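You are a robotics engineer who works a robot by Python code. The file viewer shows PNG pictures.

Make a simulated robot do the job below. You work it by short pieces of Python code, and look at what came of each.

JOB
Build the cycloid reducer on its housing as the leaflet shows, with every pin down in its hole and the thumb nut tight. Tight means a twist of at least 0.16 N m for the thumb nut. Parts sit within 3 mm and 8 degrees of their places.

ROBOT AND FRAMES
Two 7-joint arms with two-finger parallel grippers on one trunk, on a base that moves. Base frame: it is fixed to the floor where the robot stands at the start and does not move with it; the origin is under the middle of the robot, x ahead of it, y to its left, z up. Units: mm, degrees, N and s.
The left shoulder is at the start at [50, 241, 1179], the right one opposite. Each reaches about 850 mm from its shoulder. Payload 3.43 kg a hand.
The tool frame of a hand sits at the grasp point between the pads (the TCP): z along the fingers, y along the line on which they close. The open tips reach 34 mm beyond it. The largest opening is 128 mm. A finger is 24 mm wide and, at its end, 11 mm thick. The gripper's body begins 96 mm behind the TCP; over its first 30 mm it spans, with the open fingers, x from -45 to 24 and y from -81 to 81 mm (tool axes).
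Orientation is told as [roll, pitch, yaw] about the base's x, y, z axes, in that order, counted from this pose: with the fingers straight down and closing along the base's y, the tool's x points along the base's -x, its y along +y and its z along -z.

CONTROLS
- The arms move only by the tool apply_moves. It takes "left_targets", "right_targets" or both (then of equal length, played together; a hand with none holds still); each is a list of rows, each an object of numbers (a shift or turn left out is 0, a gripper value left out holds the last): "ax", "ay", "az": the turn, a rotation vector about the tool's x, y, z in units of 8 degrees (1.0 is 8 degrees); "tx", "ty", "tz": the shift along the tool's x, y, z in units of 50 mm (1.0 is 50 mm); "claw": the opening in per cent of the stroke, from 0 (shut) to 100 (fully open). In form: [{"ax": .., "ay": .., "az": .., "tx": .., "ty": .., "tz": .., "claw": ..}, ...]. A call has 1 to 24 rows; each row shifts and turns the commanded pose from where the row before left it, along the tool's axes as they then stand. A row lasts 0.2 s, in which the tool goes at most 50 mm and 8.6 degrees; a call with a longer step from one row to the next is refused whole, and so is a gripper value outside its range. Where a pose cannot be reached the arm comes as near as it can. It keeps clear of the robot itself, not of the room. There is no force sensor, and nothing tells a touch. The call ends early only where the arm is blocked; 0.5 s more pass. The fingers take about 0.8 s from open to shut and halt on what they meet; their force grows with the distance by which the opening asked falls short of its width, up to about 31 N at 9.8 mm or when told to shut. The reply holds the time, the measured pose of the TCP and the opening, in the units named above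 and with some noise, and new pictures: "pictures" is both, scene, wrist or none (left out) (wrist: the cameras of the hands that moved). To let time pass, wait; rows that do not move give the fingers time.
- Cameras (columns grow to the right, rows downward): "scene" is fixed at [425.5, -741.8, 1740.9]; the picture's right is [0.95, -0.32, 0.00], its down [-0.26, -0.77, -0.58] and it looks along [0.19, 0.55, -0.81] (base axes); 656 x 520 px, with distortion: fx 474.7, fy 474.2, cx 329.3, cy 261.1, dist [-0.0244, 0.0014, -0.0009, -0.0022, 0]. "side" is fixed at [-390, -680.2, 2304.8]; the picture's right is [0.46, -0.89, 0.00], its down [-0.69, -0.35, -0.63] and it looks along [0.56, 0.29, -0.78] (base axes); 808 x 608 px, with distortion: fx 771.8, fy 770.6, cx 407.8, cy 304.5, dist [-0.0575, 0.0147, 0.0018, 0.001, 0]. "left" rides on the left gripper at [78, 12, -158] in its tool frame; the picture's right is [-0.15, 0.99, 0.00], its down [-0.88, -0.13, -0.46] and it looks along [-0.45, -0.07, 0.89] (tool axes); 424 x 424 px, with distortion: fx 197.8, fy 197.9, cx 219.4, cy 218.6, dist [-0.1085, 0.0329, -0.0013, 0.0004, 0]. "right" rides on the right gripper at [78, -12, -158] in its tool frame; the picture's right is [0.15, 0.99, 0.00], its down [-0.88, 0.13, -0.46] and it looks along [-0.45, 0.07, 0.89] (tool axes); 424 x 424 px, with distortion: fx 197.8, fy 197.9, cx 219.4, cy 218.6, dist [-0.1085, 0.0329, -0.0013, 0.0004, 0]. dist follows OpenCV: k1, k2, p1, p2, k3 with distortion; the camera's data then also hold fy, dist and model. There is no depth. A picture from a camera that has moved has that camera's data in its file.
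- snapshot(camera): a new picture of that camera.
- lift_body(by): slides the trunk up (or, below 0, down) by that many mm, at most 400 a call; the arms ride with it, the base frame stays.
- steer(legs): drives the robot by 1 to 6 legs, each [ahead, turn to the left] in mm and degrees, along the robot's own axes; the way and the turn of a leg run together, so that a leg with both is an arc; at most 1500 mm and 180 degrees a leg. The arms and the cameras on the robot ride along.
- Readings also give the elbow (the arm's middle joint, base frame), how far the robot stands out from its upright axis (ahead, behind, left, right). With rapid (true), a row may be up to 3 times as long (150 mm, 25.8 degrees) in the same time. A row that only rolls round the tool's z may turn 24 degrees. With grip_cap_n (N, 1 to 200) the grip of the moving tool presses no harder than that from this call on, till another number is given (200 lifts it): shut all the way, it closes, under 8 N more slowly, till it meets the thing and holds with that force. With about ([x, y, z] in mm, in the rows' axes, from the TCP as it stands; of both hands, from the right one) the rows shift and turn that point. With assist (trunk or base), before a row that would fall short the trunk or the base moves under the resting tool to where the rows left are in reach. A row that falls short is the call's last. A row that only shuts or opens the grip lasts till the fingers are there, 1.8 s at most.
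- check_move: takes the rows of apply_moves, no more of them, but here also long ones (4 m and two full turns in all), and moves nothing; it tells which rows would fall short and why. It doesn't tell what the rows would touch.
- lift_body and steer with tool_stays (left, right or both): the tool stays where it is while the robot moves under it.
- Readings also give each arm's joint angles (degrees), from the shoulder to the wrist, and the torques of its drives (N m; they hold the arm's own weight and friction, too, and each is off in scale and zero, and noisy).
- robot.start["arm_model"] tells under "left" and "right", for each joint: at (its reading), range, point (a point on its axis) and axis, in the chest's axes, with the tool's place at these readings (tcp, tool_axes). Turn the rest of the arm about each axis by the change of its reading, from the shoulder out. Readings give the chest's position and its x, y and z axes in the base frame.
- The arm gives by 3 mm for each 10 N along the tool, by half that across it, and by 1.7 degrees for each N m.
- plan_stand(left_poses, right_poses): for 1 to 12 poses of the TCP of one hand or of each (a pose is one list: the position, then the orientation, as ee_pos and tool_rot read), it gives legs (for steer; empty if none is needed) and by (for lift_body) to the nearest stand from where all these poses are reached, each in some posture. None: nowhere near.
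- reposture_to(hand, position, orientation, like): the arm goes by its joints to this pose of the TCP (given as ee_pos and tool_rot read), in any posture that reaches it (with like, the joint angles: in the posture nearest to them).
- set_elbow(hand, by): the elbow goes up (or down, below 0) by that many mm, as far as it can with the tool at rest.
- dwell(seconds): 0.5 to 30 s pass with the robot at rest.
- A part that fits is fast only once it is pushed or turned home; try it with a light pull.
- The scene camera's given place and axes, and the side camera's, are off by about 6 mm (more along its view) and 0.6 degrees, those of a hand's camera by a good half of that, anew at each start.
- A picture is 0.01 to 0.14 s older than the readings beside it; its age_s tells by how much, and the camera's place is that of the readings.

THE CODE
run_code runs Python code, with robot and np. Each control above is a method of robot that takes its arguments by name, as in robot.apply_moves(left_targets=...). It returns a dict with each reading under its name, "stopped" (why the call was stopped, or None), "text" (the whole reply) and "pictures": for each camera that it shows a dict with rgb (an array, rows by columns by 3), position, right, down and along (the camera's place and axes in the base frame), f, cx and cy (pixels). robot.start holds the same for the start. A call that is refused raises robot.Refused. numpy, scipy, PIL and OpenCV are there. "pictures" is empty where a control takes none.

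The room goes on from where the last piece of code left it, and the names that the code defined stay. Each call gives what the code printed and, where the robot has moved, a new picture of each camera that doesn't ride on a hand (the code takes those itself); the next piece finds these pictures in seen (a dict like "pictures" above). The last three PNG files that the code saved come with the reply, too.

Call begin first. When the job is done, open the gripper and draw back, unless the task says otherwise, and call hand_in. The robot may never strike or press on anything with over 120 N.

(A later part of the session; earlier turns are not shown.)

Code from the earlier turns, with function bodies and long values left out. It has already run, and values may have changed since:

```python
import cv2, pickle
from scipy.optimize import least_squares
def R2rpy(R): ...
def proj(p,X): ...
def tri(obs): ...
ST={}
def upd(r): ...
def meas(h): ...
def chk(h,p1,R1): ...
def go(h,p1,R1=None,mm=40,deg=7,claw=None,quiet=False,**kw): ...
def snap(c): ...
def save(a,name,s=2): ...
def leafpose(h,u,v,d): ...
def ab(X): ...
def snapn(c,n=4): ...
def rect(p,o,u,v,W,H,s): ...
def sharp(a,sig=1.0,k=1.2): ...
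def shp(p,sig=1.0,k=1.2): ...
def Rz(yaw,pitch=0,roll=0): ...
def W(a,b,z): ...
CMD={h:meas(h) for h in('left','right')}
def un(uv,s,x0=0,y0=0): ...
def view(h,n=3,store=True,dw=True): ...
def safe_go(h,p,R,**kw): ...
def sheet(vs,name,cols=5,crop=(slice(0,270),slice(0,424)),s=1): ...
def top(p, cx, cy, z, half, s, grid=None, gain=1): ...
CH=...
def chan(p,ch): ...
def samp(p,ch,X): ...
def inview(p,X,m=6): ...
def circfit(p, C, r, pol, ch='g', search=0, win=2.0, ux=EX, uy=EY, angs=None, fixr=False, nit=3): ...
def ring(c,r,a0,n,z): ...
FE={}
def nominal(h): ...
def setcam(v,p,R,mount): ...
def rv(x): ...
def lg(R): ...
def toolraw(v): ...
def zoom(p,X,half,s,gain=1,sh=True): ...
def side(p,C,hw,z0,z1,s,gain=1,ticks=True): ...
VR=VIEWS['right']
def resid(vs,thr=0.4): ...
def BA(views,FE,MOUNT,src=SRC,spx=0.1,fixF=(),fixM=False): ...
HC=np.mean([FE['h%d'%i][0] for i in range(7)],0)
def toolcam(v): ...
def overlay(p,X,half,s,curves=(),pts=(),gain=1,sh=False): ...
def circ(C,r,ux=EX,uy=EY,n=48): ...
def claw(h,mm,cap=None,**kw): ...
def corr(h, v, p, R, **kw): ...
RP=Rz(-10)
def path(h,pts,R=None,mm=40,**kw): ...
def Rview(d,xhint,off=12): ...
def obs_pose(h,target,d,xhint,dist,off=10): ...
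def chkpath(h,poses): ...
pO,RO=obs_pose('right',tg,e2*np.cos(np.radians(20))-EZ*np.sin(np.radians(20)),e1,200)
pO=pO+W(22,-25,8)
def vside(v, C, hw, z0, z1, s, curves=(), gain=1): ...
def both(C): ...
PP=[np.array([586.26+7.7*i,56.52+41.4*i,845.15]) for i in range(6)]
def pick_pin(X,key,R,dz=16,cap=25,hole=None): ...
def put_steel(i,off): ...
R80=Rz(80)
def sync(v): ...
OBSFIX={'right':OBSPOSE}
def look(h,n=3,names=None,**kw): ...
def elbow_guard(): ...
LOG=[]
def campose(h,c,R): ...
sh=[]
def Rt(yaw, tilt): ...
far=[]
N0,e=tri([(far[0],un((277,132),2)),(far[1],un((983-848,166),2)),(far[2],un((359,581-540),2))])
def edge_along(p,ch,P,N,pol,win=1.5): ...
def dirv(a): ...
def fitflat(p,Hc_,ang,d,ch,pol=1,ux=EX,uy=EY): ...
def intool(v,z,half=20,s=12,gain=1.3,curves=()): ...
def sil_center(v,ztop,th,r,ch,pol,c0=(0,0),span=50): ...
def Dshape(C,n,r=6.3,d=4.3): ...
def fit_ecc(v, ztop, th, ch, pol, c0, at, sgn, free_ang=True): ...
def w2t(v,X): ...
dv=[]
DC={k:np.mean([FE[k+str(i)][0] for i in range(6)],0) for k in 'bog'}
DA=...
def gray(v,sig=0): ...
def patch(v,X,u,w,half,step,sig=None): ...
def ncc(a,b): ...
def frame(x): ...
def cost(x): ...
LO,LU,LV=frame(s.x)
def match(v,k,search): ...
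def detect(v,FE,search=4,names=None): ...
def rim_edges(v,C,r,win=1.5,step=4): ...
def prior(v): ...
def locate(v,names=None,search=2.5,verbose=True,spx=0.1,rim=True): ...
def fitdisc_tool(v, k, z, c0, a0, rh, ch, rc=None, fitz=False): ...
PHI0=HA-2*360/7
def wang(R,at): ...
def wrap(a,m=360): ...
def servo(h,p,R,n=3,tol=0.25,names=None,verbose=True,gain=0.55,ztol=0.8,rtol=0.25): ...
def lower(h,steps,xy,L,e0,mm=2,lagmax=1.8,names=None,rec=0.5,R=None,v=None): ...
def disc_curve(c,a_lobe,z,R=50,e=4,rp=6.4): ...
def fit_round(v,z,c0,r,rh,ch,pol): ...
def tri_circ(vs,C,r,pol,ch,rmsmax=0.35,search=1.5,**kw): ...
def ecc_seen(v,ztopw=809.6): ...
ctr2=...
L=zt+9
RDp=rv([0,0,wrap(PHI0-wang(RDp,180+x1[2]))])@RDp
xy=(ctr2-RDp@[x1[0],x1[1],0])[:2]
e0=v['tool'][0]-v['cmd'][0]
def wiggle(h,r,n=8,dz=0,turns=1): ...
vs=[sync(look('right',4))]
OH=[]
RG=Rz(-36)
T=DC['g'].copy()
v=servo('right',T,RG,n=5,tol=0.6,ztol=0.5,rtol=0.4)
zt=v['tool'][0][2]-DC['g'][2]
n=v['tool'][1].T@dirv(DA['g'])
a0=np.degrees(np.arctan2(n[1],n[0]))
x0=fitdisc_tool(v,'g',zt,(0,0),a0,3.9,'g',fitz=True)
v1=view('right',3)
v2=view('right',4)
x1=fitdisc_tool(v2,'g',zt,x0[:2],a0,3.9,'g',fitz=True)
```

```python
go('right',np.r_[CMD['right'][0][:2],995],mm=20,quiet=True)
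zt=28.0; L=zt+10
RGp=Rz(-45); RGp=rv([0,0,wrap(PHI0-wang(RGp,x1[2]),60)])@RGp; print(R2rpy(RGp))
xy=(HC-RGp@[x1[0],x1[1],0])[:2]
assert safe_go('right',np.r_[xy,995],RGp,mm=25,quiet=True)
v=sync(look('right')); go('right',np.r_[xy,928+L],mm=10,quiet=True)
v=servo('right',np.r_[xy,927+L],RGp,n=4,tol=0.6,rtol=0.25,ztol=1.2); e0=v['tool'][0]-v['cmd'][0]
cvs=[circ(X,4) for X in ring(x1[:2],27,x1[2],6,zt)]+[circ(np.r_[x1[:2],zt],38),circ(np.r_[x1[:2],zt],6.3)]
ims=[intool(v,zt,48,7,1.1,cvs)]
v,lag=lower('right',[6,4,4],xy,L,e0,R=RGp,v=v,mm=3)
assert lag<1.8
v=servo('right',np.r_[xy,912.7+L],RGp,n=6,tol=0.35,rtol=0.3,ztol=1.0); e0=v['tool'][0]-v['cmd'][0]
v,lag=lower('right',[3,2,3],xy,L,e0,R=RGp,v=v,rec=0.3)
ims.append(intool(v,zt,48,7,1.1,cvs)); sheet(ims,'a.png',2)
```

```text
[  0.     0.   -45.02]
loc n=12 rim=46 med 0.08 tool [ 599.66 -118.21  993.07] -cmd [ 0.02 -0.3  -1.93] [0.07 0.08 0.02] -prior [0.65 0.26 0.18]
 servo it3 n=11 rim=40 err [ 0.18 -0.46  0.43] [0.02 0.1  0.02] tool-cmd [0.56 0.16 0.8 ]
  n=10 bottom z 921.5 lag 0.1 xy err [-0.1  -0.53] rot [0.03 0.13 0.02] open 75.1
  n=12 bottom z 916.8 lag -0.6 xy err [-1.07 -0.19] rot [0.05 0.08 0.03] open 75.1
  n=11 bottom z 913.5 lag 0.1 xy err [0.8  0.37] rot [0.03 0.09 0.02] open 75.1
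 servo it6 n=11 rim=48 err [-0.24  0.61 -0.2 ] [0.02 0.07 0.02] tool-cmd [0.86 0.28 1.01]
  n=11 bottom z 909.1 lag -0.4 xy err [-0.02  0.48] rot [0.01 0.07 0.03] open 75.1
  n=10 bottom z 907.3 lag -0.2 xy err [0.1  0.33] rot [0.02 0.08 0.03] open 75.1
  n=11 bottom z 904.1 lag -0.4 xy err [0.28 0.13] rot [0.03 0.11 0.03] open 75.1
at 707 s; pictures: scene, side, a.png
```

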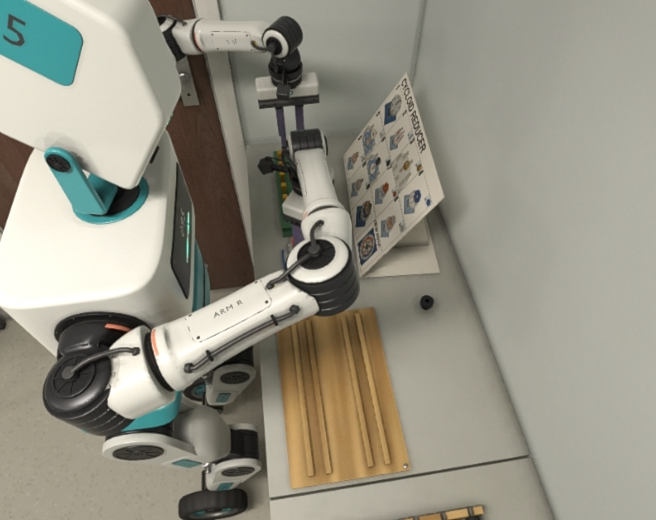

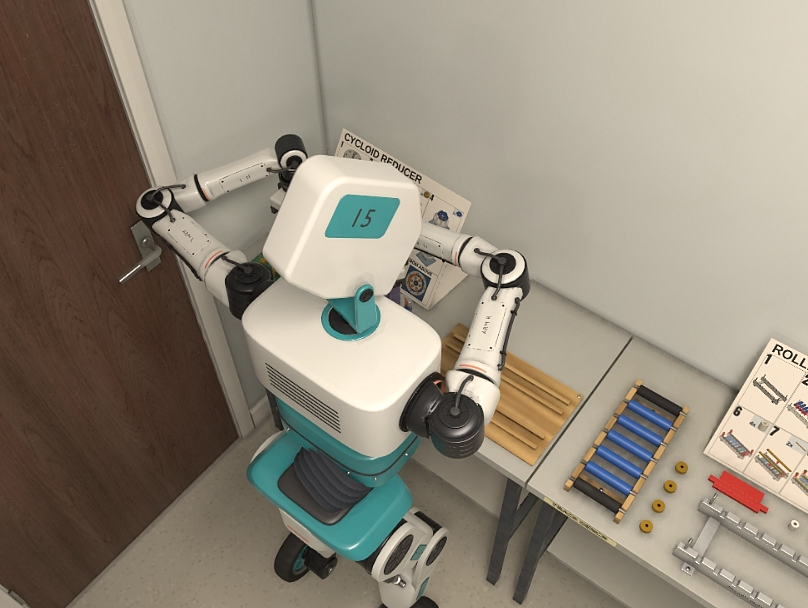

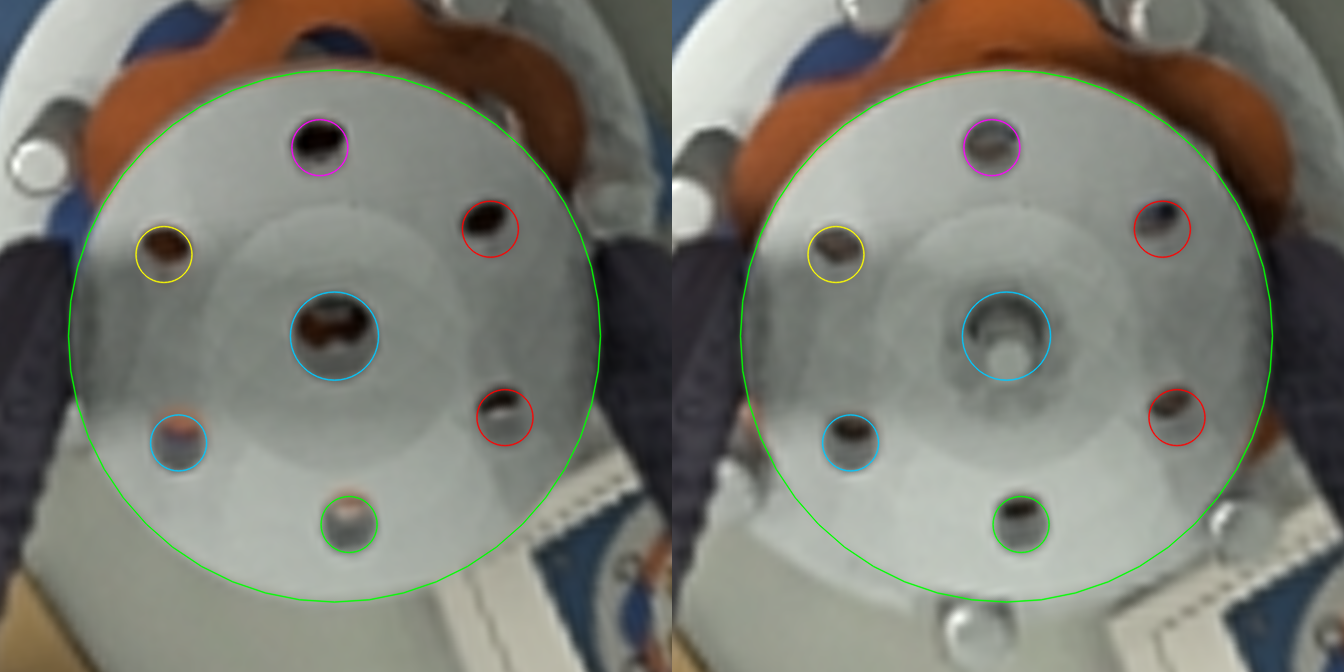

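```python
v,lag=lower('right',[2.5,1.5,1.5,1],xy,L,e0,R=RGp,v=v,rec=0.3,lagmax=1.3)
if v['tool'][0][2]-L<901.5:
    go('right',CMD['right'][0]+[0,0,max(lag-0.3,0)],quiet=True)
    claw('right',86)
    path('right',[(CMD['right'][0]+[0,0,15],5),np.r_[CMD['right'][0][:2],995]])
    vs=[sync(look('right',4))]
    for a,b,z,yaw in[(610,-100,975,-90),(670,-20,985,-10),(650,-100,980,-10)]:
        assert safe_go('right',W(a,b,z),Rz(yaw),quiet=True); vs.append(look('right',4))
    GH=[]
    for X in ring(HC,27,PHI0,6,909.5):
        r=tri_circ(vs,X,3.9,1,'g',0.45); print('plate hole',r and (r[0]-X,r[1:])); GH.append(r[0] if r else X)
    sheet([overlay(q,np.r_[HC[:2],905],50,4.4,[circ(np.r_[HC[:2],909.5],38)]+[circ(X,4) for X in ring(HC,27,PHI0,6,909.5)]) for q in vs],'a.png',4)
```

```text
n=10 bottom z 901.5 lag -0.5 xy err [-0.05 -0.3 ] rot [0.06 0.06 0.04] open 75.1
  n=10 bottom z 900.2 lag -0.3 xy err [-0.05 -0.27] rot [0.04 0.06 0.02] open 75.1
  n=9 bottom z 900.3 lag 1.3 xy err [ 0.03 -0.3 ] rot [0.09 0.11 0.02] open 75.1
  n=9 bottom z 900.3 lag 2.3 xy err [ 0.06 -0.26] rot [0.11 0.12 0.03] open 75.1
  RESISTS
right opening 86.2 None
loc n=14 rim=61 med 0.12 tool [ 599.04 -117.94  995.11] -cmd [ 0.51 -0.16  0.11] [0.08 0.06 0.03] -prior [ 1.29  0.02 -0.88]
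loc n=10 rim=68 med 0.17 tool [ 583.42 -204.05  975.92] -cmd [0.05 0.35 0.92] [ 0.1   0.06 -0.11] -prior [ 0.27 -0.47 -0.29]
loc n=13 rim=77 med 0.08 tool [ 657.16 -135.98  985.25] -cmd [0.82 0.06 0.25] [-0.13  0.24  0.09] -prior [ 0.21 -0.25 -0.88]
loc n=8 rim=23 med 0.07 tool [ 622.95 -212.11  979.35] -cmd [ 0.19 -0.75 -0.65] [-0.1  -0.03  0.05] -prior [ 0.45 -0.21 -0.72]
plate hole (array([0.04, 0.12, 0.15]), (4, np.float64(0.4)))
plate hole (array([ 0.06, -0.13,  0.27]), (4, np.float64(0.1)))
plate hole (array([-0.18, -0.5 ,  0.43]), (4, np.float64(0.5)))
plate hole (array([-0.43, -1.19,  2.14]), (3, np.float64(0.2)))
plate hole (array([ 0.29, -0.21,  0.08]), (4, np.float64(0.4)))
plate hole (array([ 0.29, -0.06,  0.03]), (4, np.float64(0.2)))
at 722 s; pictures: scene, side, a.png
```

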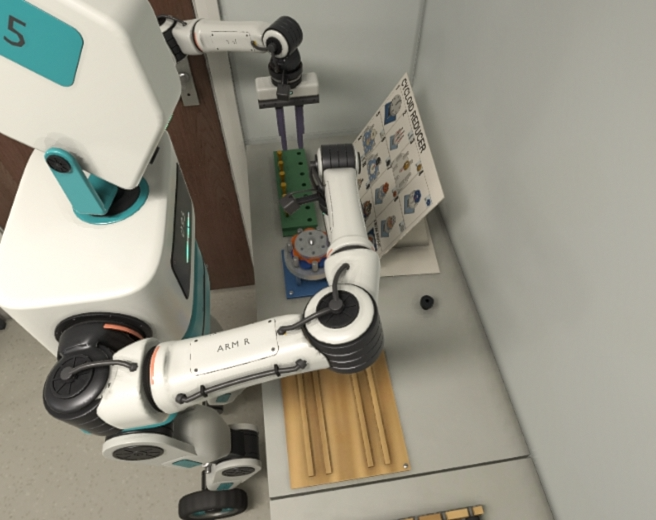

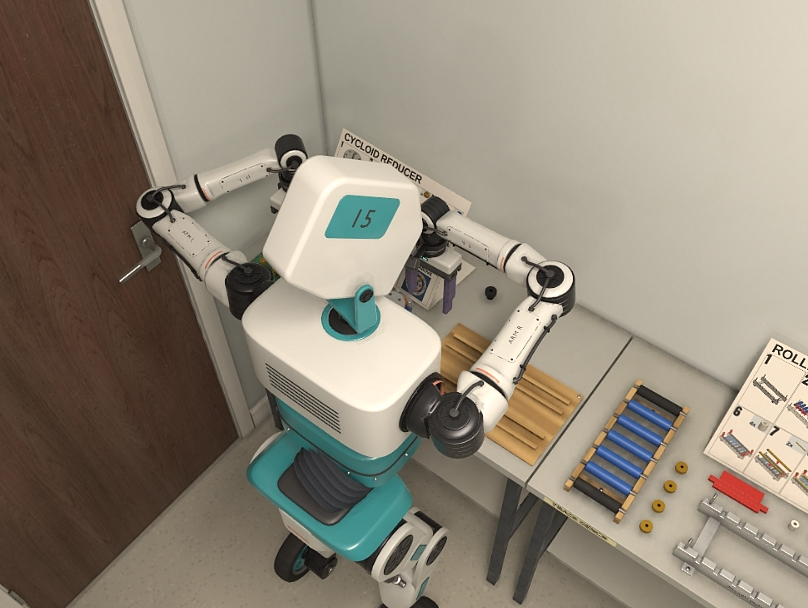

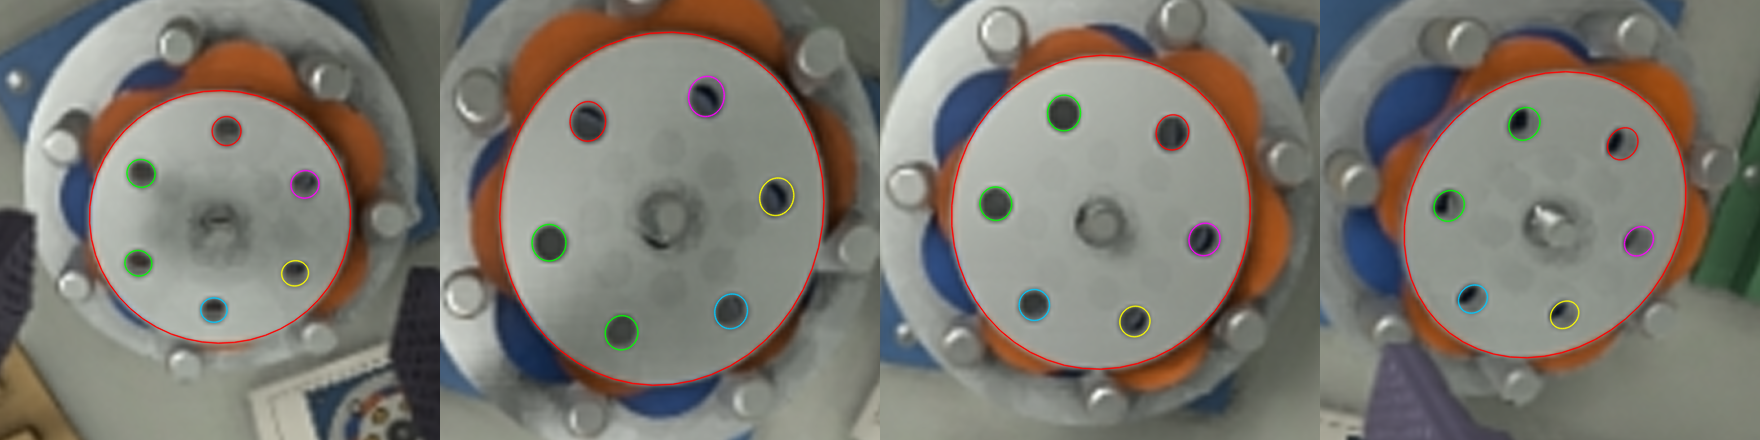

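```python
ZP=909.8
claw('right',4,cap=200)
pO3=pO+[0,0,22]
for p,R in [(W(580,-300,1020),Rz(-100)),(W(560,-300,1020),Rz(-180)),(pO3+W(0,-70,50),RO),(pO3,RO)]:
    assert safe_go('right',p,R,quiet=True)
vr=look('right',5); OBSFIX['right']=vr['tool']; print(list(vr['obs']),ab(np.array(ST['right_elbow'])))
sync(look('left'))
claw('left',26)
off=pick_pin(PP[0],'p0',RP,dz=24,hole=('q0',4.0))
GHn=ring(HC,27,PHI0,6,ZP)
R=Rz(PHI0+90); Hh=GHn[3]
assert safe_go('left',np.r_[Hh[:2],1000],R,quiet=True)
vl=sync(look('left')); go('left',np.r_[Hh[:2],990],quiet=True); vl=look('left',4); vr=look('right',4)
save(np.hstack([vl['rgb'],np.rot90(vr['rgb'],-1)]),'a.png',2)
save(np.hstack([vside(vr,vl['tool'][0],25,895,975,11,[circ(Hh,4)],1.3),cv2.resize(zoom(toolcam(vl),[0,0,45],30,10,1.3).astype(np.uint8),(880,880))]),'b.png',1)
```

```text
right opening 4.6 None
no features
[] [[ 530.65 -600.58 1090.  ]]
loc n=16 rim=2 med 0.15 tool [ 631.01  123.55 1011.04] -cmd [0.19 1.24 1.04] [ 0.1  -0.15 -0.14] -prior [-0.96 -0.91  1.02]
left opening 25.5 None
 servo it1 n=9 rim=9 err [-0.12  0.07 -0.3 ] [0.12 0.05 0.11] tool-cmd [-0.55  0.22  0.57]
left opening 12.4 None
 pin top in tool [-0.17 -0.1  23.68]
 opening 12.4 out [407.0, 280.0, 610.0, 498.0]
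loc n=12 rim=43 med 0.04 tool [603.82 -92.97 999.03] -cmd [-0.64 -1.45 -0.97] [-0.1  -0.02  0.23] -prior [-0.51  0.8   0.07]
loc n=10 rim=42 med 0.05 tool [603.8  -91.64 990.35] -cmd [-0.66 -0.11  0.35] [-0.1  -0.01  0.21] -prior [-0.09  0.5  -0.11]
at 749 s; pictures: scene, side, a.png, b.png
```

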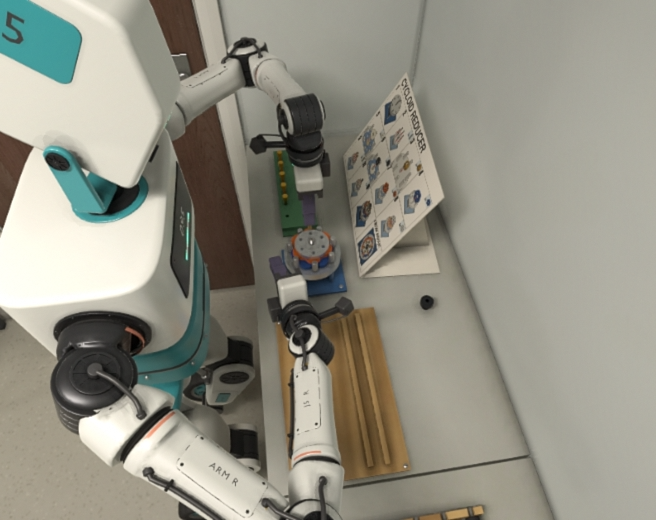

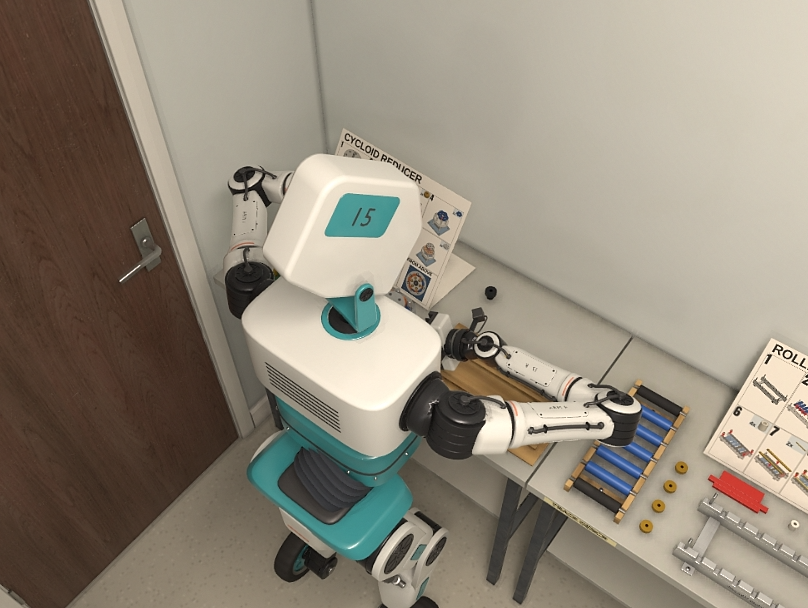

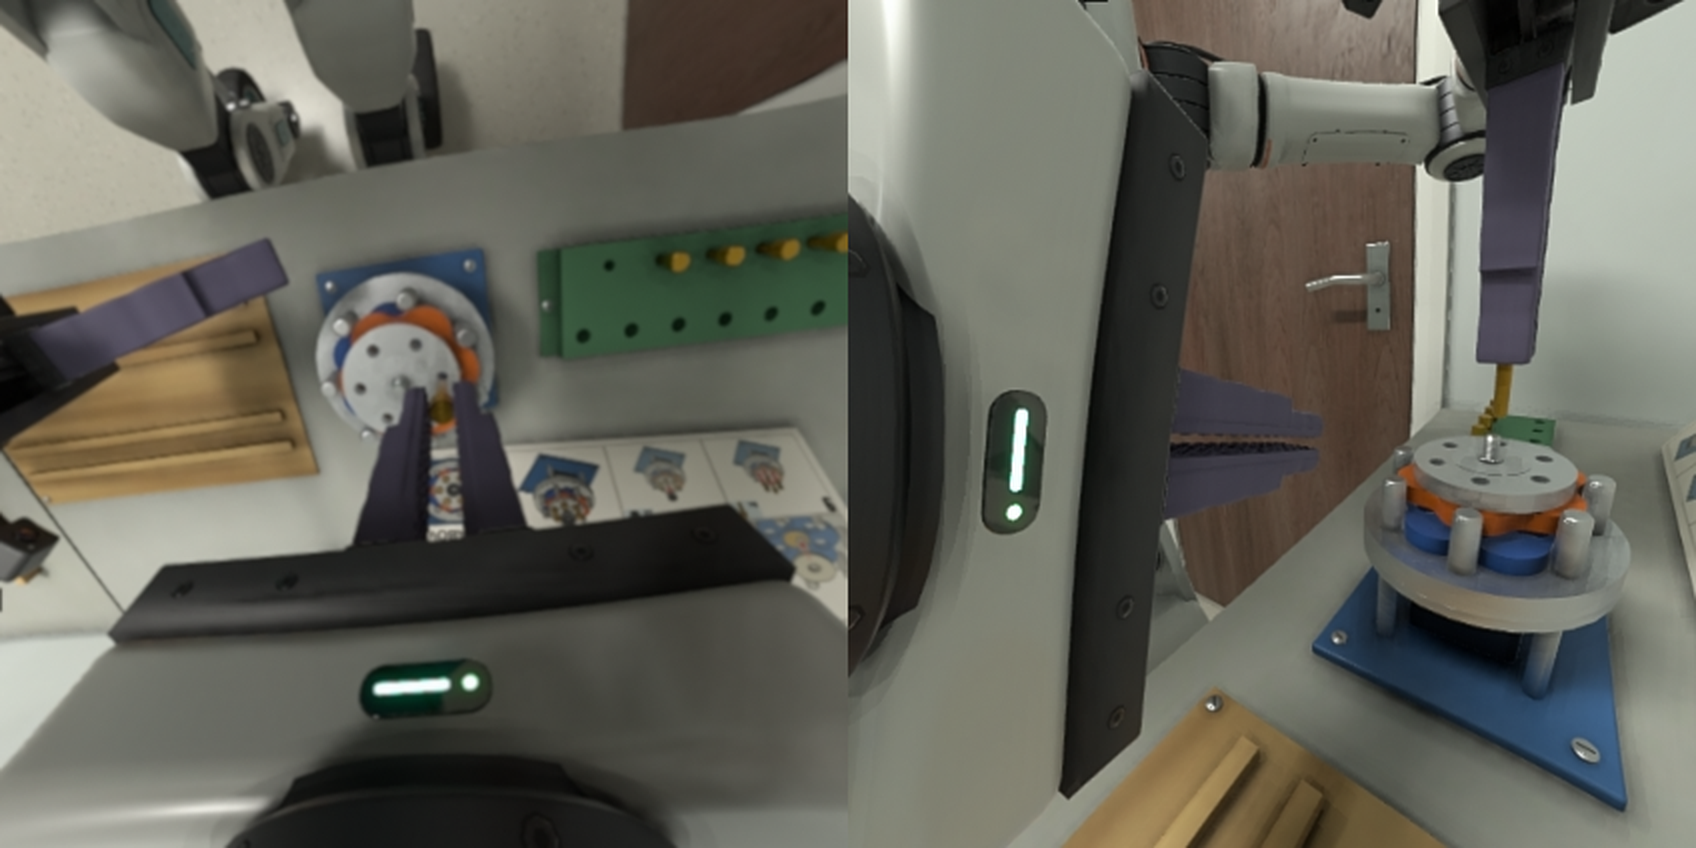

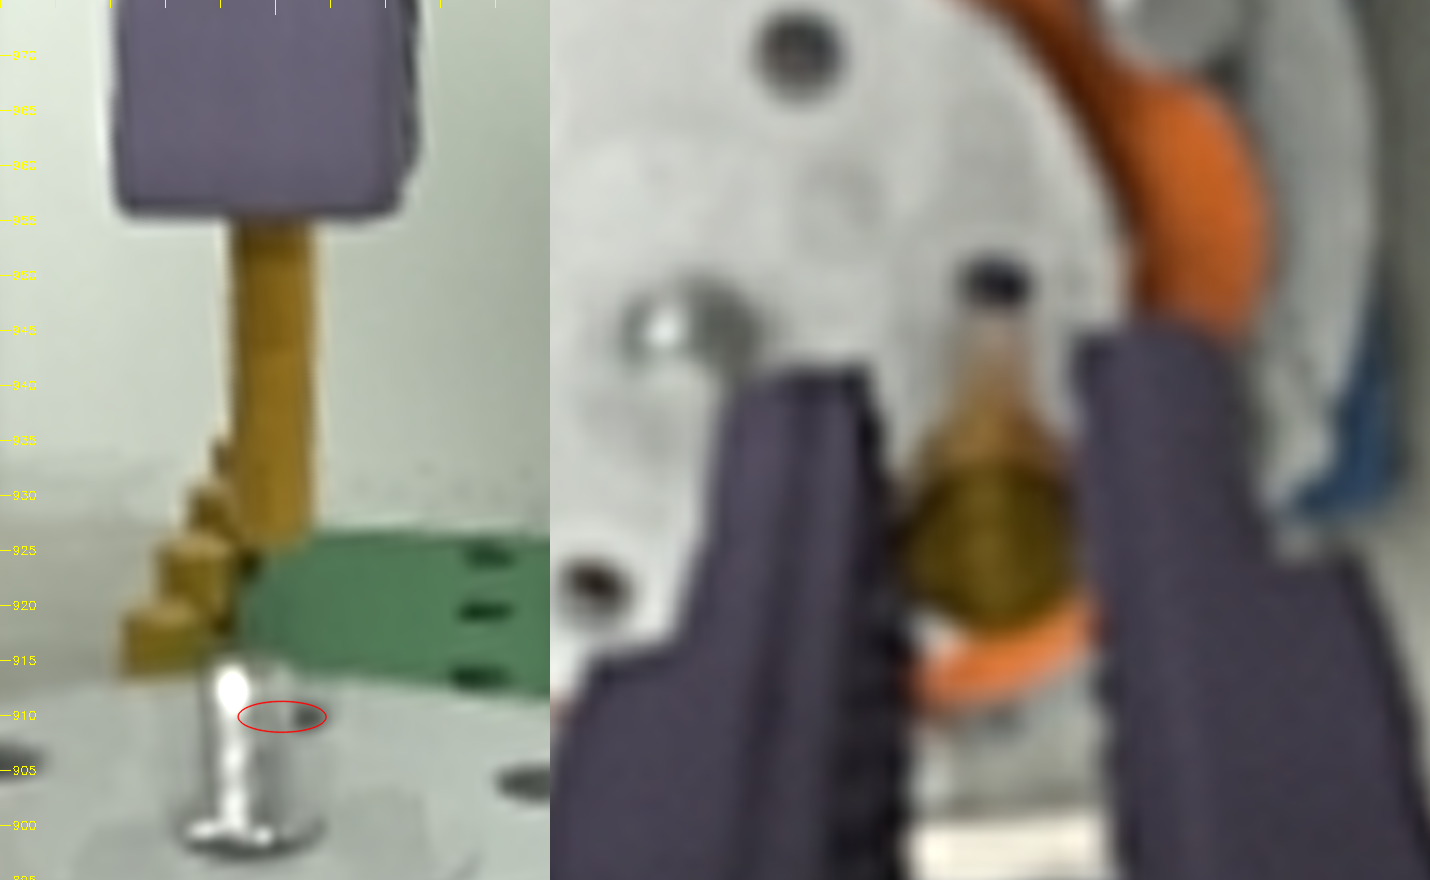

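```python
FILLED=set(); PL_=np.array([HC[0],HC[1],PHI0])
def plate_fit(vs):
    global PL_
    ob=[]
    for v in vs:
        for i,X in enumerate(ring(PL_[:2],27,PL_[2],6,ZP)):
            if i in FILLED or not inview(v,X,8)[0]: continue
            Xt=w2t(v,X)[0]; 
            f=circfit(v,X,3.5,1,'g',1.0,win=1.5)
            if f and f['rms']<0.2 and f['frac']>0.9 and 2.9<f['r']<4.3 and f['gmin']>0.45*f['g']: ob.append((i,f['C'][:2]))
    if not ob: print(' no plate holes seen'); return
    def f(x):
        P=ring(x[:2],27,x[2],6,0); return np.r_[np.concatenate([(P[i][:2]-c) for i,c in ob])/0.2,(x[:2]-HC[:2])/0.25,(x[2]-PL_[2])/1.0]
    s=least_squares(f,PL_,loss='soft_l1'); PL_=s.x; print(' plate',[i for i,c in ob],PL_-[HC[0],HC[1],PHI0],'res',np.abs(s.fun[:-3]).mean().round(2)*0.2)
def put_brass(i,off,R,already=False):
    L=off[2]+41.5; Hh=ring(PL_[:2],27,PL_[2],6,ZP)[i]; xy=(Hh-R@np.array([off[0],0,0]))[:2]
    if not already: assert safe_go('left',np.r_[xy,1005],R,quiet=True)
    v0=sync(look('left',3,verbose=False))
    go('left',np.r_[xy,ZP+L+14],mm=10,quiet=True); v1=look('left',3,verbose=False); plate_fit([v0,v1])
    Hh=ring(PL_[:2],27,PL_[2],6,ZP)[i]; xy=(Hh-R@np.array([off[0],0,0]))[:2]
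    e0=v1['tool'][0]-v1['cmd'][0]
    v,lag=lower('left',[5,4,2.5],xy,L,e0,R=R,v=v1,mm=3,rec=0.6)
    v=servo('left',np.r_[xy,ZP+L+2.5],R,n=8,tol=0.35,rtol=0.4,ztol=1.0); e0=v['tool'][0]-v['cmd'][0]
    vr=look('right',2); im=[vside(vr,Hh,18,895,955,8,[circ(Hh,4)],1.3)]
    ok=False; tries=0; seat=ZP-29.5
    for k in range(24):
        z=v['tool'][0][2]-L; dz=2.5 if z>ZP-2 else 3.5 if z>seat+4 else 1.5
        v,lag=lower('left',[dz],xy,L,e0,R=R,v=v,rec=0.3,lagmax=1.9)
        z=v['tool'][0][2]-L
        if lag>1.9:
            if z<seat+1.5: ok=True; break
            tries+=1
            if tries>2: break
            wiggle('left',0.9); v=look('left',2,verbose=False); lag=(v['tool'][0]-v['cmd'][0]-e0)[2]; print('  wiggled: z %.1f lag %.1f'%(v['tool'][0][2]-L,lag))
            if lag>1.9: break
    if ok:
        go('left',CMD['left'][0]+[0,0,lag-0.3],quiet=True); claw('left',18.5)
        path('left',[(CMD['left'][0]+[0,0,18],6),np.r_[CMD['left'][0][:2],1000]]); FILLED.add(i)
    vr=look('right',2); im.append(vside(vr,Hh,18,895,955,8,[circ(Hh+[0,0,12],6.5)],1.3))
    LOG.append(np.vstack(im)); globals().update(xy=xy,L=L,e0=e0,v=v); return ok
LOG=[]
print(put_brass(3,off,R,already=True)); save(np.hstack(LOG),'a.png',1)
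```

```text
plate [0, 4, 5, 0, 1, 4, 5] [0.07 0.03 0.01] res 0.068
  n=10 bottom z 920.3 lag 0.7 xy err [-0.3   0.59] rot [-0.1  -0.03  0.23] open 12.4
  n=11 bottom z 916.3 lag 0.7 xy err [0.27 0.49] rot [-0.07  0.02  0.2 ] open 12.4
  n=12 bottom z 913.7 lag 0.6 xy err [-0.2   0.74] rot [-0.08 -0.04  0.23] open 12.4
 servo it4 n=9 rim=41 err [ 0.31 -0.1  -0.04] [-0.06 -0.06 -0.28] tool-cmd [1.01 1.37 1.04]
  n=11 bottom z 910.2 lag 0.5 xy err [ 0.37 -0.1 ] rot [-0.12 -0.02 -0.29] open 12.4
  n=11 bottom z 907.6 lag 0.4 xy err [ 0.39 -0.17] rot [-0.12 -0.04 -0.28] open 12.4
  n=11 bottom z 903.9 lag 0.1 xy err [ 0.34 -0.23] rot [-0.12 -0.07 -0.28] open 12.4
  n=9 bottom z 900.8 lag 0.6 xy err [-0.44 -0.44] rot [-0.07 -0.02 -0.3 ] open 12.4
  n=10 bottom z 897.5 lag 0.7 xy err [-0.54 -0.21] rot [-0.15 -0.05 -0.31] open 12.4
  n=10 bottom z 894.4 lag 1.2 xy err [ 0.12 -0.32] rot [-0.14 -0.03 -0.28] open 12.4
  n=8 bottom z 891.1 lag 1.3 xy err [ 0.2  -0.35] rot [-0.13 -0.08 -0.31] open 12.4
  n=7 bottom z 887.2 lag 1.0 xy err [ 0.4 -0.6] rot [-0.1  -0.   -0.31] open 12.4
  n=8 bottom z 884.0 lag 1.2 xy err [-0.45  0.71] rot [-0.2  -0.06 -0.29] open 12.4
  n=8 bottom z 882.7 lag 1.4 xy err [0.46 0.32] rot [-0.11 -0.09 -0.3 ] open 12.4
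  n=9 bottom z 880.7 lag 0.9 xy err [0.44 0.36] rot [-0.14 -0.06 -0.3 ] open 12.4
  n=8 bottom z 879.7 lag 1.4 xy err [0.58 0.37] rot [-0.15 -0.   -0.3 ] open 12.4
  n=9 bottom z 878.5 lag 1.7 xy err [-0.73 -0.21] rot [-0.13 -0.06 -0.29] open 12.4
  n=8 bottom z 878.2 lag 2.9 xy err [-0.72 -0.13] rot [-0.17 -0.03 -0.29] open 12.4
  RESISTS
left opening 18.5 None
True
at 779 s; pictures: scene, side, a.png
```

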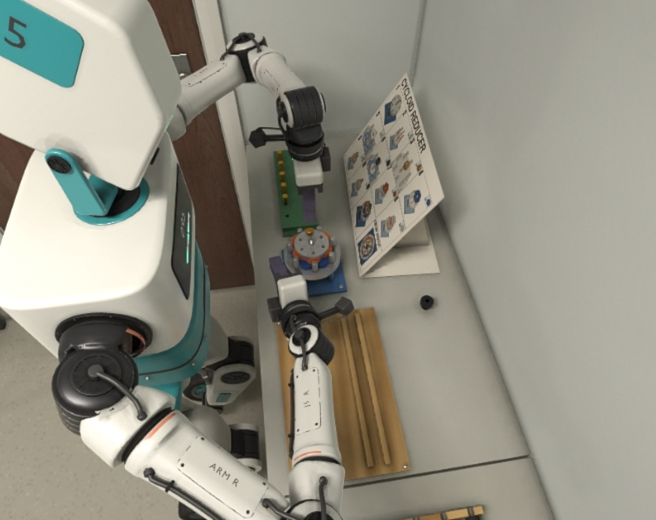

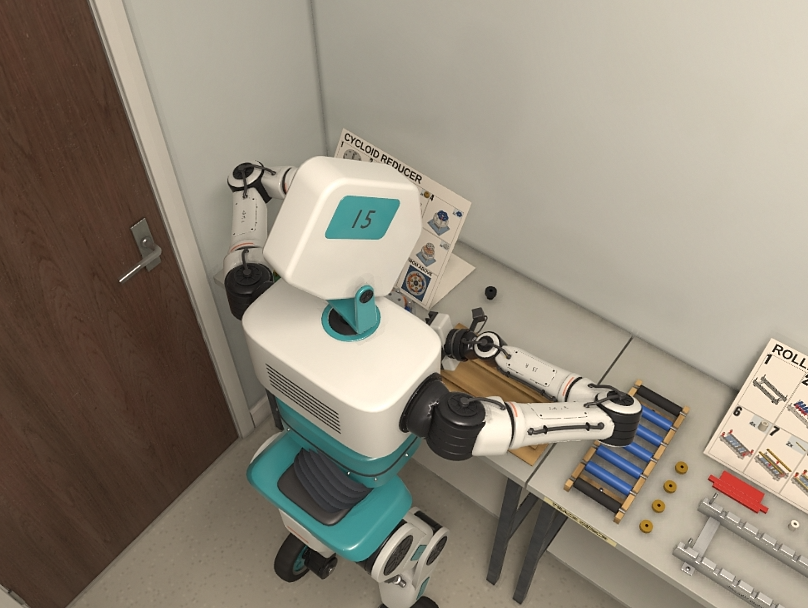

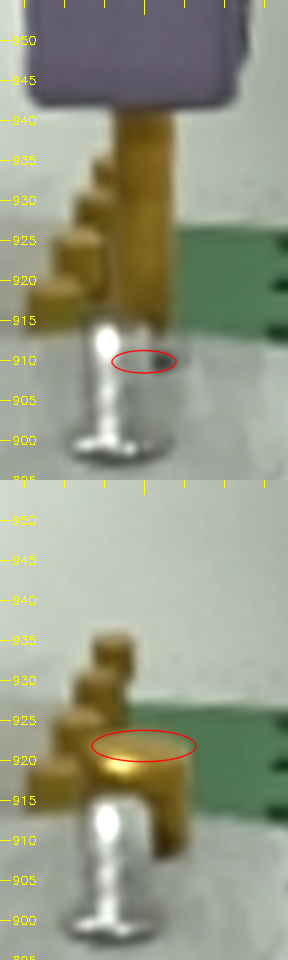

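```python
import inspect
def put_brass(i,off,R,already=False):
    L=off[2]+41.5; Hh=ring(PL_[:2],27,PL_[2],6,ZP)[i]; xy=(Hh-R@np.array([off[0],0,0]))[:2]
    if not already: assert safe_go('left',np.r_[xy,1008],R,quiet=True)
    v0=sync(look('left',3,verbose=False))
    go('left',np.r_[xy,ZP+L+14],mm=10,quiet=True); v1=look('left',3,verbose=False); plate_fit([v0,v1])
    Hh=ring(PL_[:2],27,PL_[2],6,ZP)[i]; xy=(Hh-R@np.array([off[0],0,0]))[:2]
    e0=v1['tool'][0]-v1['cmd'][0]; v=v1
    for dz in (5,4,2.5):
        go('left',CMD['left'][0]+np.r_[-(v['tool'][0][:2]-xy)*0.6,-dz],mm=3,quiet=True); v=look('left',2,verbose=False)
    v=servo('left',np.r_[xy,ZP+L+2.5],R,n=8,tol=0.35,rtol=0.4,ztol=1.0); e0=v['tool'][0]-v['cmd'][0]
    vr=look('right',2); im=[vside(vr,Hh,18,895,955,8,[circ(Hh,4)],1.3)]
    ok=False; tries=0; seat=878.5; log=[]
    for k in range(26):
        z=v['tool'][0][2]-L; dz=2.5 if z>ZP-2 else 4 if z>seat+5 else 1.5
        go('left',CMD['left'][0]+np.r_[np.clip(-(v['tool'][0][:2]-xy)*0.3,-.5,.5),-dz],mm=2,quiet=True); v=look('left',2,verbose=False)
        z=v['tool'][0][2]-L; lag=(v['tool'][0]-v['cmd'][0]-e0)[2]; log.append('%.1f/%.1f'%(z,lag))
        if lag>2.0:
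            if z<seat+1.3: ok=True; break
            tries+=1
            if tries>3: break
            wiggle('left',0.9); v=look('left',2,verbose=False); lag=(v['tool'][0]-v['cmd'][0]-e0)[2]; log.append('wiggle %.1f/%.1f'%(v['tool'][0][2]-L,lag))
            if lag>2.0: break
        elif z<seat-1.5: ok=True; break
    print('  z/lag',' '.join(log),'n',len(v['obs']),v['nrim'])
    if ok:
        go('left',CMD['left'][0]+[0,0,max(lag-0.5,0)],quiet=True); claw('left',18.5)
        path('left',[(CMD['left'][0]+[0,0,18],6),np.r_[CMD['left'][0][:2],1000]]); FILLED.add(i)
    vr=look('right',2); im.append(vside(vr,Hh,18,895,955,8,[circ(Hh+[0,0,10.5],6.5)],1.3))
    LOG.append(np.vstack(im)); globals().update(xy=xy,L=L,e0=e0,v=v); return ok
def pick_pin(X,key,R,dz=16,cap=25,hole=None):
    z=max(CMD['left'][0][2],975)
    assert safe_go('left',[X[0],X[1],z],R,claw=26/1.28,quiet=True); elbow_guard()
    go('left',X+[0,0,55],R,quiet=True)
    v=sync(look('left',2,verbose=False)); assert len(v['obs'])>=3
    T=X+[0,0,dz]; go('left',T,R,mm=12,quiet=True)
    FE.pop(key,None)
    v=servo('left',T,R,n=5,tol=0.45,rtol=0.4)
    claw('left',0,cap=cap); v1=look('left',2,verbose=False)
    off=v1['tool'][1].T@(X-v1['tool'][0]); print(' pin top in tool',off)
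    path('left',[(CMD['left'][0]+[0,0,24],8),np.r_[CMD['left'][0][:2],1008]])
    print(' opening',ST['left_opening'],'out',ST['stands out'],'elbow',ab(np.array(ST['left_elbow']))[0])
    if hole: FE[hole[0]]=[np.r_[X[:2],815.6],hole[1],1,'gr']
    return off
LOG=[]
for s,hh,yaw in((1,0,PHI0+90),(2,4,PHI0+150)):
    off=pick_pin(PP[s],'p%d'%s,RP,dz=25.3,hole=('q%d'%s,3.8))
    if not 11<ST['left_opening']<14: print('bad grip'); break
    ok=put_brass(hh,off,Rz(yaw)); print(s,hh,ok)
    if not ok: break
save(np.hstack(LOG),'a.png',1)
```

```text
servo it5 n=9 rim=0 err [-0.15  0.58 -0.4 ] [-0.01 -0.2   0.07] tool-cmd [ 0.54 -0.33 -1.58]
left opening 12.7 None
 pin top in tool [-0.16 -0.45 24.86]
 opening 12.7 out [407.0, 280.0, 613.0, 499.0] elbow [ 341.23  386.12 1180.3 ]
 plate [4, 5, 4, 5] [-0.53  0.08  1.32] res 0.126
 servo it5 n=11 rim=40 err [ 0.1   0.17 -0.13] [-0.21  0.01  0.12] tool-cmd [-0.07 -0.26  0.18]
  z/lag 910.6/0.9 906.8/-0.4 902.9/-0.2 899.9/0.7 895.7/0.5 891.3/0.1 888.2/1.0 883.9/0.7 880.0/0.8 878.5/0.8 878.2/2.0 878.1/3.4 n 7 39
left opening 18.8 None
1 0 True
 servo it0 n=8 rim=0 err [-0.03 -0.06  0.05] [ 0.12 -0.12  0.06] tool-cmd [-0.03 -0.06  0.05]
left opening 12.7 None
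 pin top in tool [ 0.07 -0.07 25.32]
 opening 12.7 out [407.0, 280.0, 614.0, 499.0] elbow [ 312.6   390.72 1187.4 ]
 plate [5, 5] [0.12 0.08 1.09] res 0.044000000000000004
 servo it8 n=7 rim=32 err [-0.33 -0.25  0.22] [-0.13  0.07  0.06] tool-cmd [ 0.44 -0.42  0.34]
  z/lag 910.8/0.7 907.9/0.4 904.9/-0.1 901.4/0.4 898.0/1.0 893.0/0.0 889.3/0.2 886.0/1.0 882.1/1.1 880.8/1.3 879.8/1.8 878.8/2.3 n 6 30
left opening 18.7 None
2 4 True
at 866 s; pictures: scene, side, a.png
```

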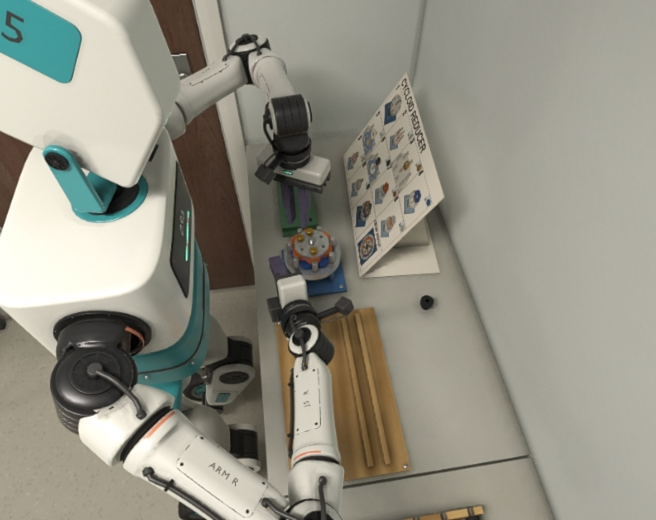

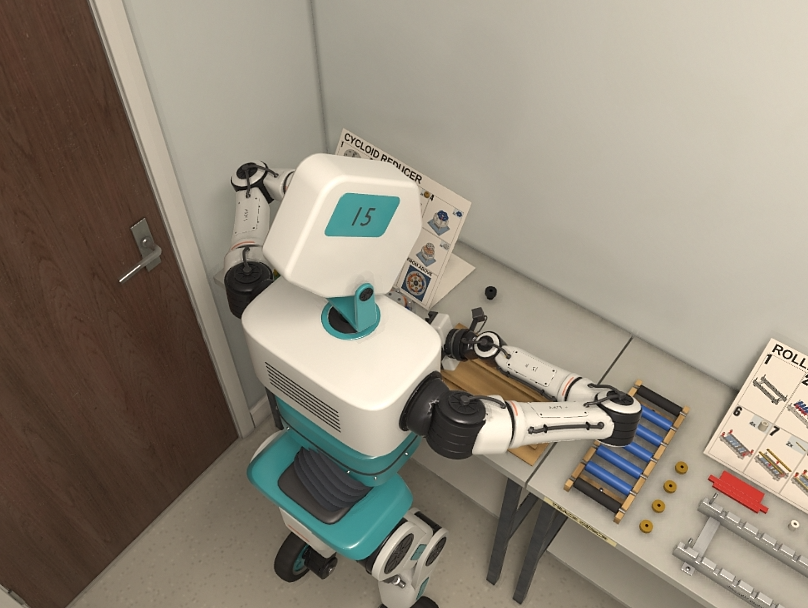

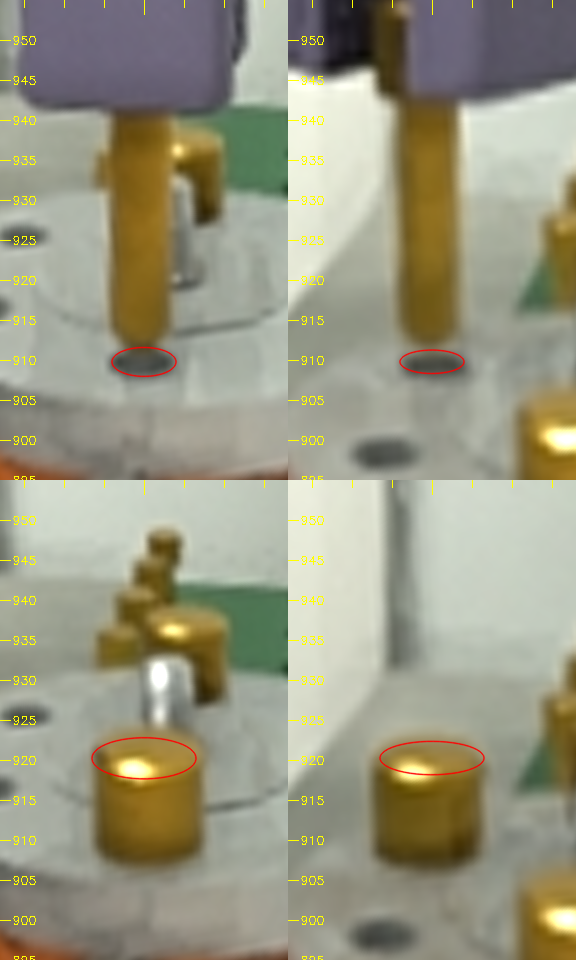

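```python
LOG=[]
for s,hh,yaw,Rp in((3,1,PHI0+150,RP),(4,5,PHI0+210,R80),(5,2,PHI0+210,R80)):
    off=pick_pin(PP[s],'p%d'%s,Rp,dz=25.3,hole=('q%d'%s,3.8))
    if not 11<ST['left_opening']<14: print('bad grip'); break
    ok=put_brass(hh,off,Rz(yaw)); print(s,hh,ok)
    if not ok: break
save(np.hstack(LOG),'a.png',1)
```

```text
servo it1 n=9 rim=0 err [-0.12 -0.37  0.04] [ 0.12 -0.13  0.12] tool-cmd [-1.34  0.58 -1.59]
left opening 12.7 None
 pin top in tool [-0.05  0.27 25.27]
 opening 12.7 out [407.0, 280.0, 611.0, 499.0] elbow [ 291.66  386.82 1187.5 ]
 plate [5] [-0.47 -0.44  2.94] res 0.196
 servo it0 n=9 rim=25 err [0.15 0.28 0.75] [ 0.16 -0.01 -0.28] tool-cmd [0.42 1.51 0.75]
  z/lag 910.7/0.1 908.0/-0.0 905.2/-0.4 902.2/0.6 898.5/0.9 893.9/0.3 889.9/0.3 886.0/0.4 882.1/0.6 880.3/0.2 878.8/0.3 878.0/0.9 877.8/2.2 n 4 19
left opening 18.8 None
3 1 True
 servo it2 n=9 rim=0 err [ 0.07 -0.36  0.05] [ 0.13  0.29 -0.02] tool-cmd [-1.77 -0.38 -1.51]
left opening 12.9 None
 pin top in tool [-0.32 -0.05 25.36]
 opening 12.9 out [407.0, 280.0, 607.0, 498.0] elbow [ 277.9   388.26 1190.2 ]
 no plate holes seen
 servo it8 n=12 rim=21 err [-0.01  0.75  0.91] [ 0.11  0.38 -0.09] tool-cmd [0.92 0.56 0.65]
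  z/lag 910.4/-0.3 908.4/0.2 906.0/0.3 900.7/-1.0 897.4/-0.3 893.4/-0.3 890.0/0.3 885.9/0.1 882.6/0.9 880.3/0.1 879.1/0.4 878.3/1.1 878.1/2.4 n 12 17
left opening 18.6 None
4 5 True
 servo it1 n=9 rim=0 err [ 0.02 -0.29 -0.51] [0.02 0.   0.05] tool-cmd [ 1.35  0.02 -2.12]
left opening 12.8 None
 pin top in tool [-0.26  0.1  24.74]
 opening 12.8 out [407.0, 280.0, 601.0, 498.0] elbow [ 271.95  388.02 1200.6 ]
 no plate holes seen
 servo it0 n=11 rim=34 err [ 0.04 -0.26 -0.01] [ 0.34 -0.04 -0.02] tool-cmd [-0.67 -1.44 -0.01]
  z/lag 908.9/-0.9 907.2/-0.1 903.7/0.4 898.8/-0.5 894.5/-0.8 891.4/0.1 887.5/0.2 883.6/0.3 879.3/-0.0 878.1/0.4 878.0/1.7 877.9/3.1 n 10 28
left opening 18.4 None
5 2 True
at 988 s; pictures: scene, side, a.png
```

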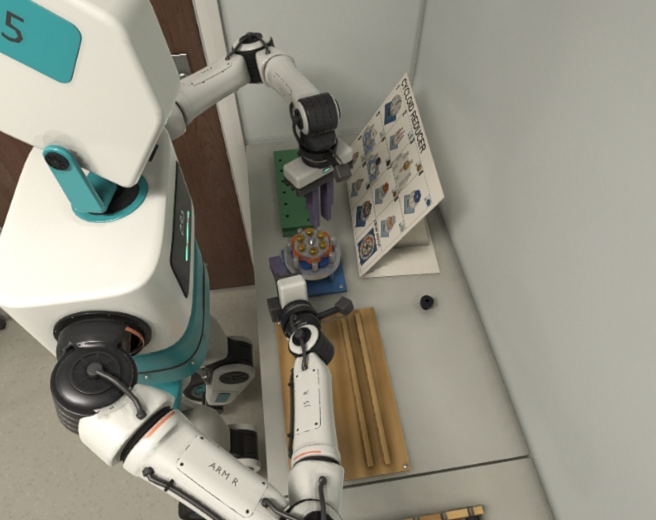

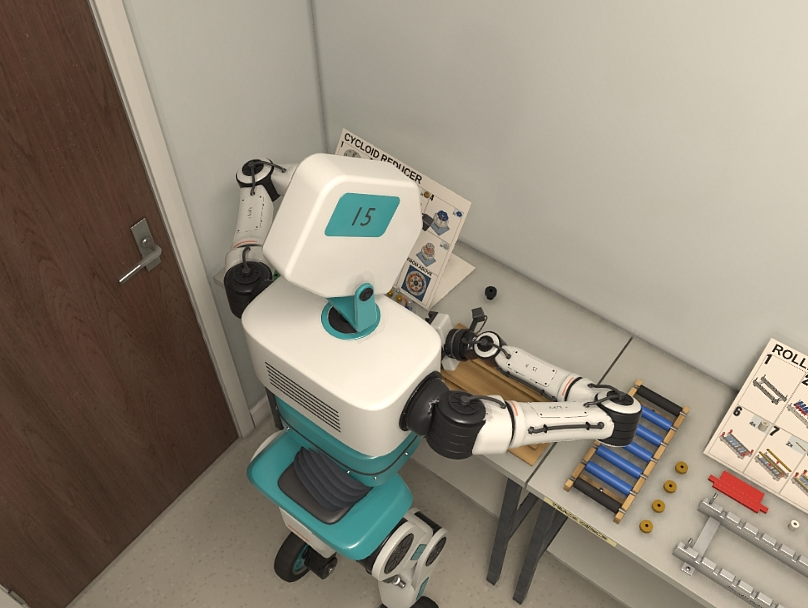

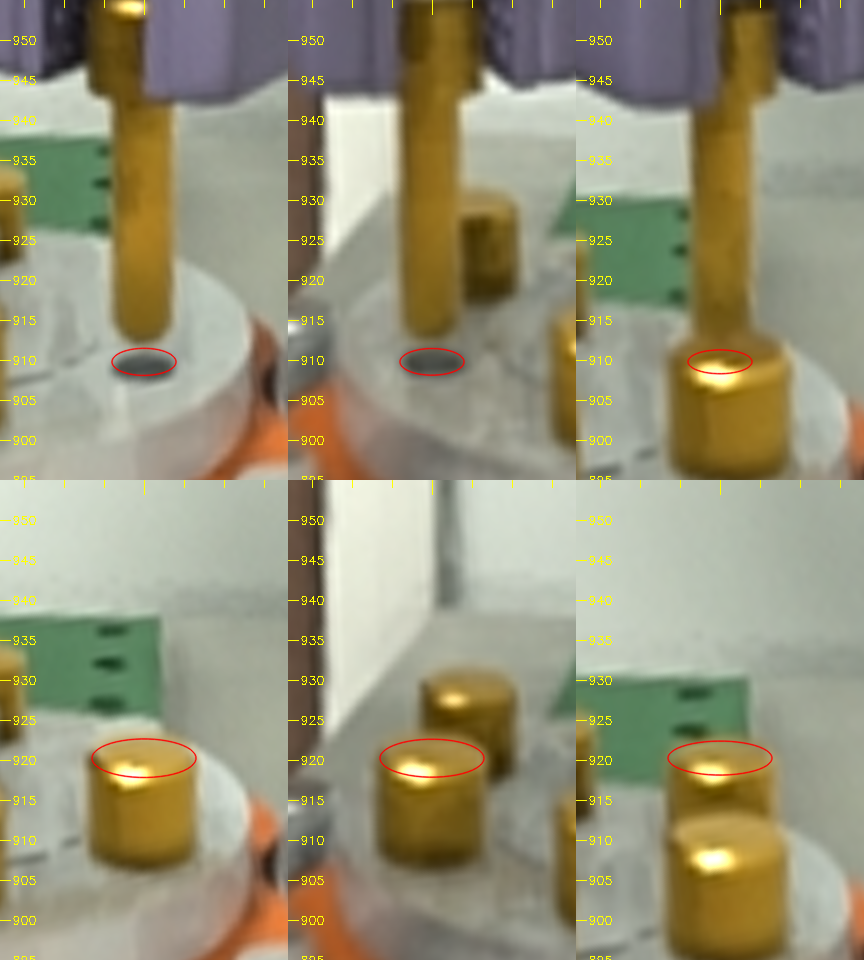

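```python
assert safe_go('left',W(600,240,1010),R80,quiet=True)
vr=look('right',6)
del OBSFIX['right']
early=[q for q in VR if q['position'][2]<975 and abs(q['along'][2])<0.6 and len([k for k in q.get('obs',{}) if k[0]=='h'])>=6]
save(np.hstack([vside(vr,HC,42,870,940,11,gain=1.2),vside(early[0],HC,15,905,930,30.8,gain=1.2)[:770]]),'a.png',1)
for p,R in [(pO3+W(0,-70,60),RO),(W(560,-300,1020),Rz(-180)),(W(700,-290,980),Rz(-230))]:
    assert safe_go('right',p,R,quiet=True)
TRc=LO+51*LU-238*LV; print('leaflet corner',ab(TRc))
ob=[];
for q in [far[0],far[1],VR[12],VR[9],sh[1],sh[3],VR[8]]:
    f=circfit(q,np.r_[N0[:2],826],4,1,'g',3)
    if f and f['rms']<0.4: ob.append((q,proj(q,f['C'])[0])); print(f['C'],f['r'])
NT=tri(ob); print(NT); NT=NT[0]
RN=Rz(-280); print(chkpath('right',[(NT+W(-30,-100,120),RN),(NT+[0,0,90],RN),(NT+[0,0,22],RN)]))
```

```text
leaflet corner [[ 865.08  -63.14 1061.57]]
[ 809.81 -294.73  826.  ] 4.124804989046704
[ 809.04 -295.13  826.  ] 4.102503763842894
[ 810.27 -294.23  826.  ] 3.960587566045486
[ 809.87 -294.49  826.  ] 4.1470839647315705
[ 810.42 -294.79  826.  ] 4.026163169364851
[ 810.13 -294.6   826.  ] 3.9809888945153054
[ 810.27 -294.66  826.  ] 3.9325903922277514
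(array([ 809.84, -294.55,  826.12]), [array([-0.2, -0. ]), array([-0.8, -0.8]), array([-0.3,  0.2]), array([0.1, 0. ]), array([-0.3, -0.1]), array([-0.1,  0. ]), array([-0.2, -0. ])])
every row is in reach
at 997 s; pictures: scene, side, a.png
```

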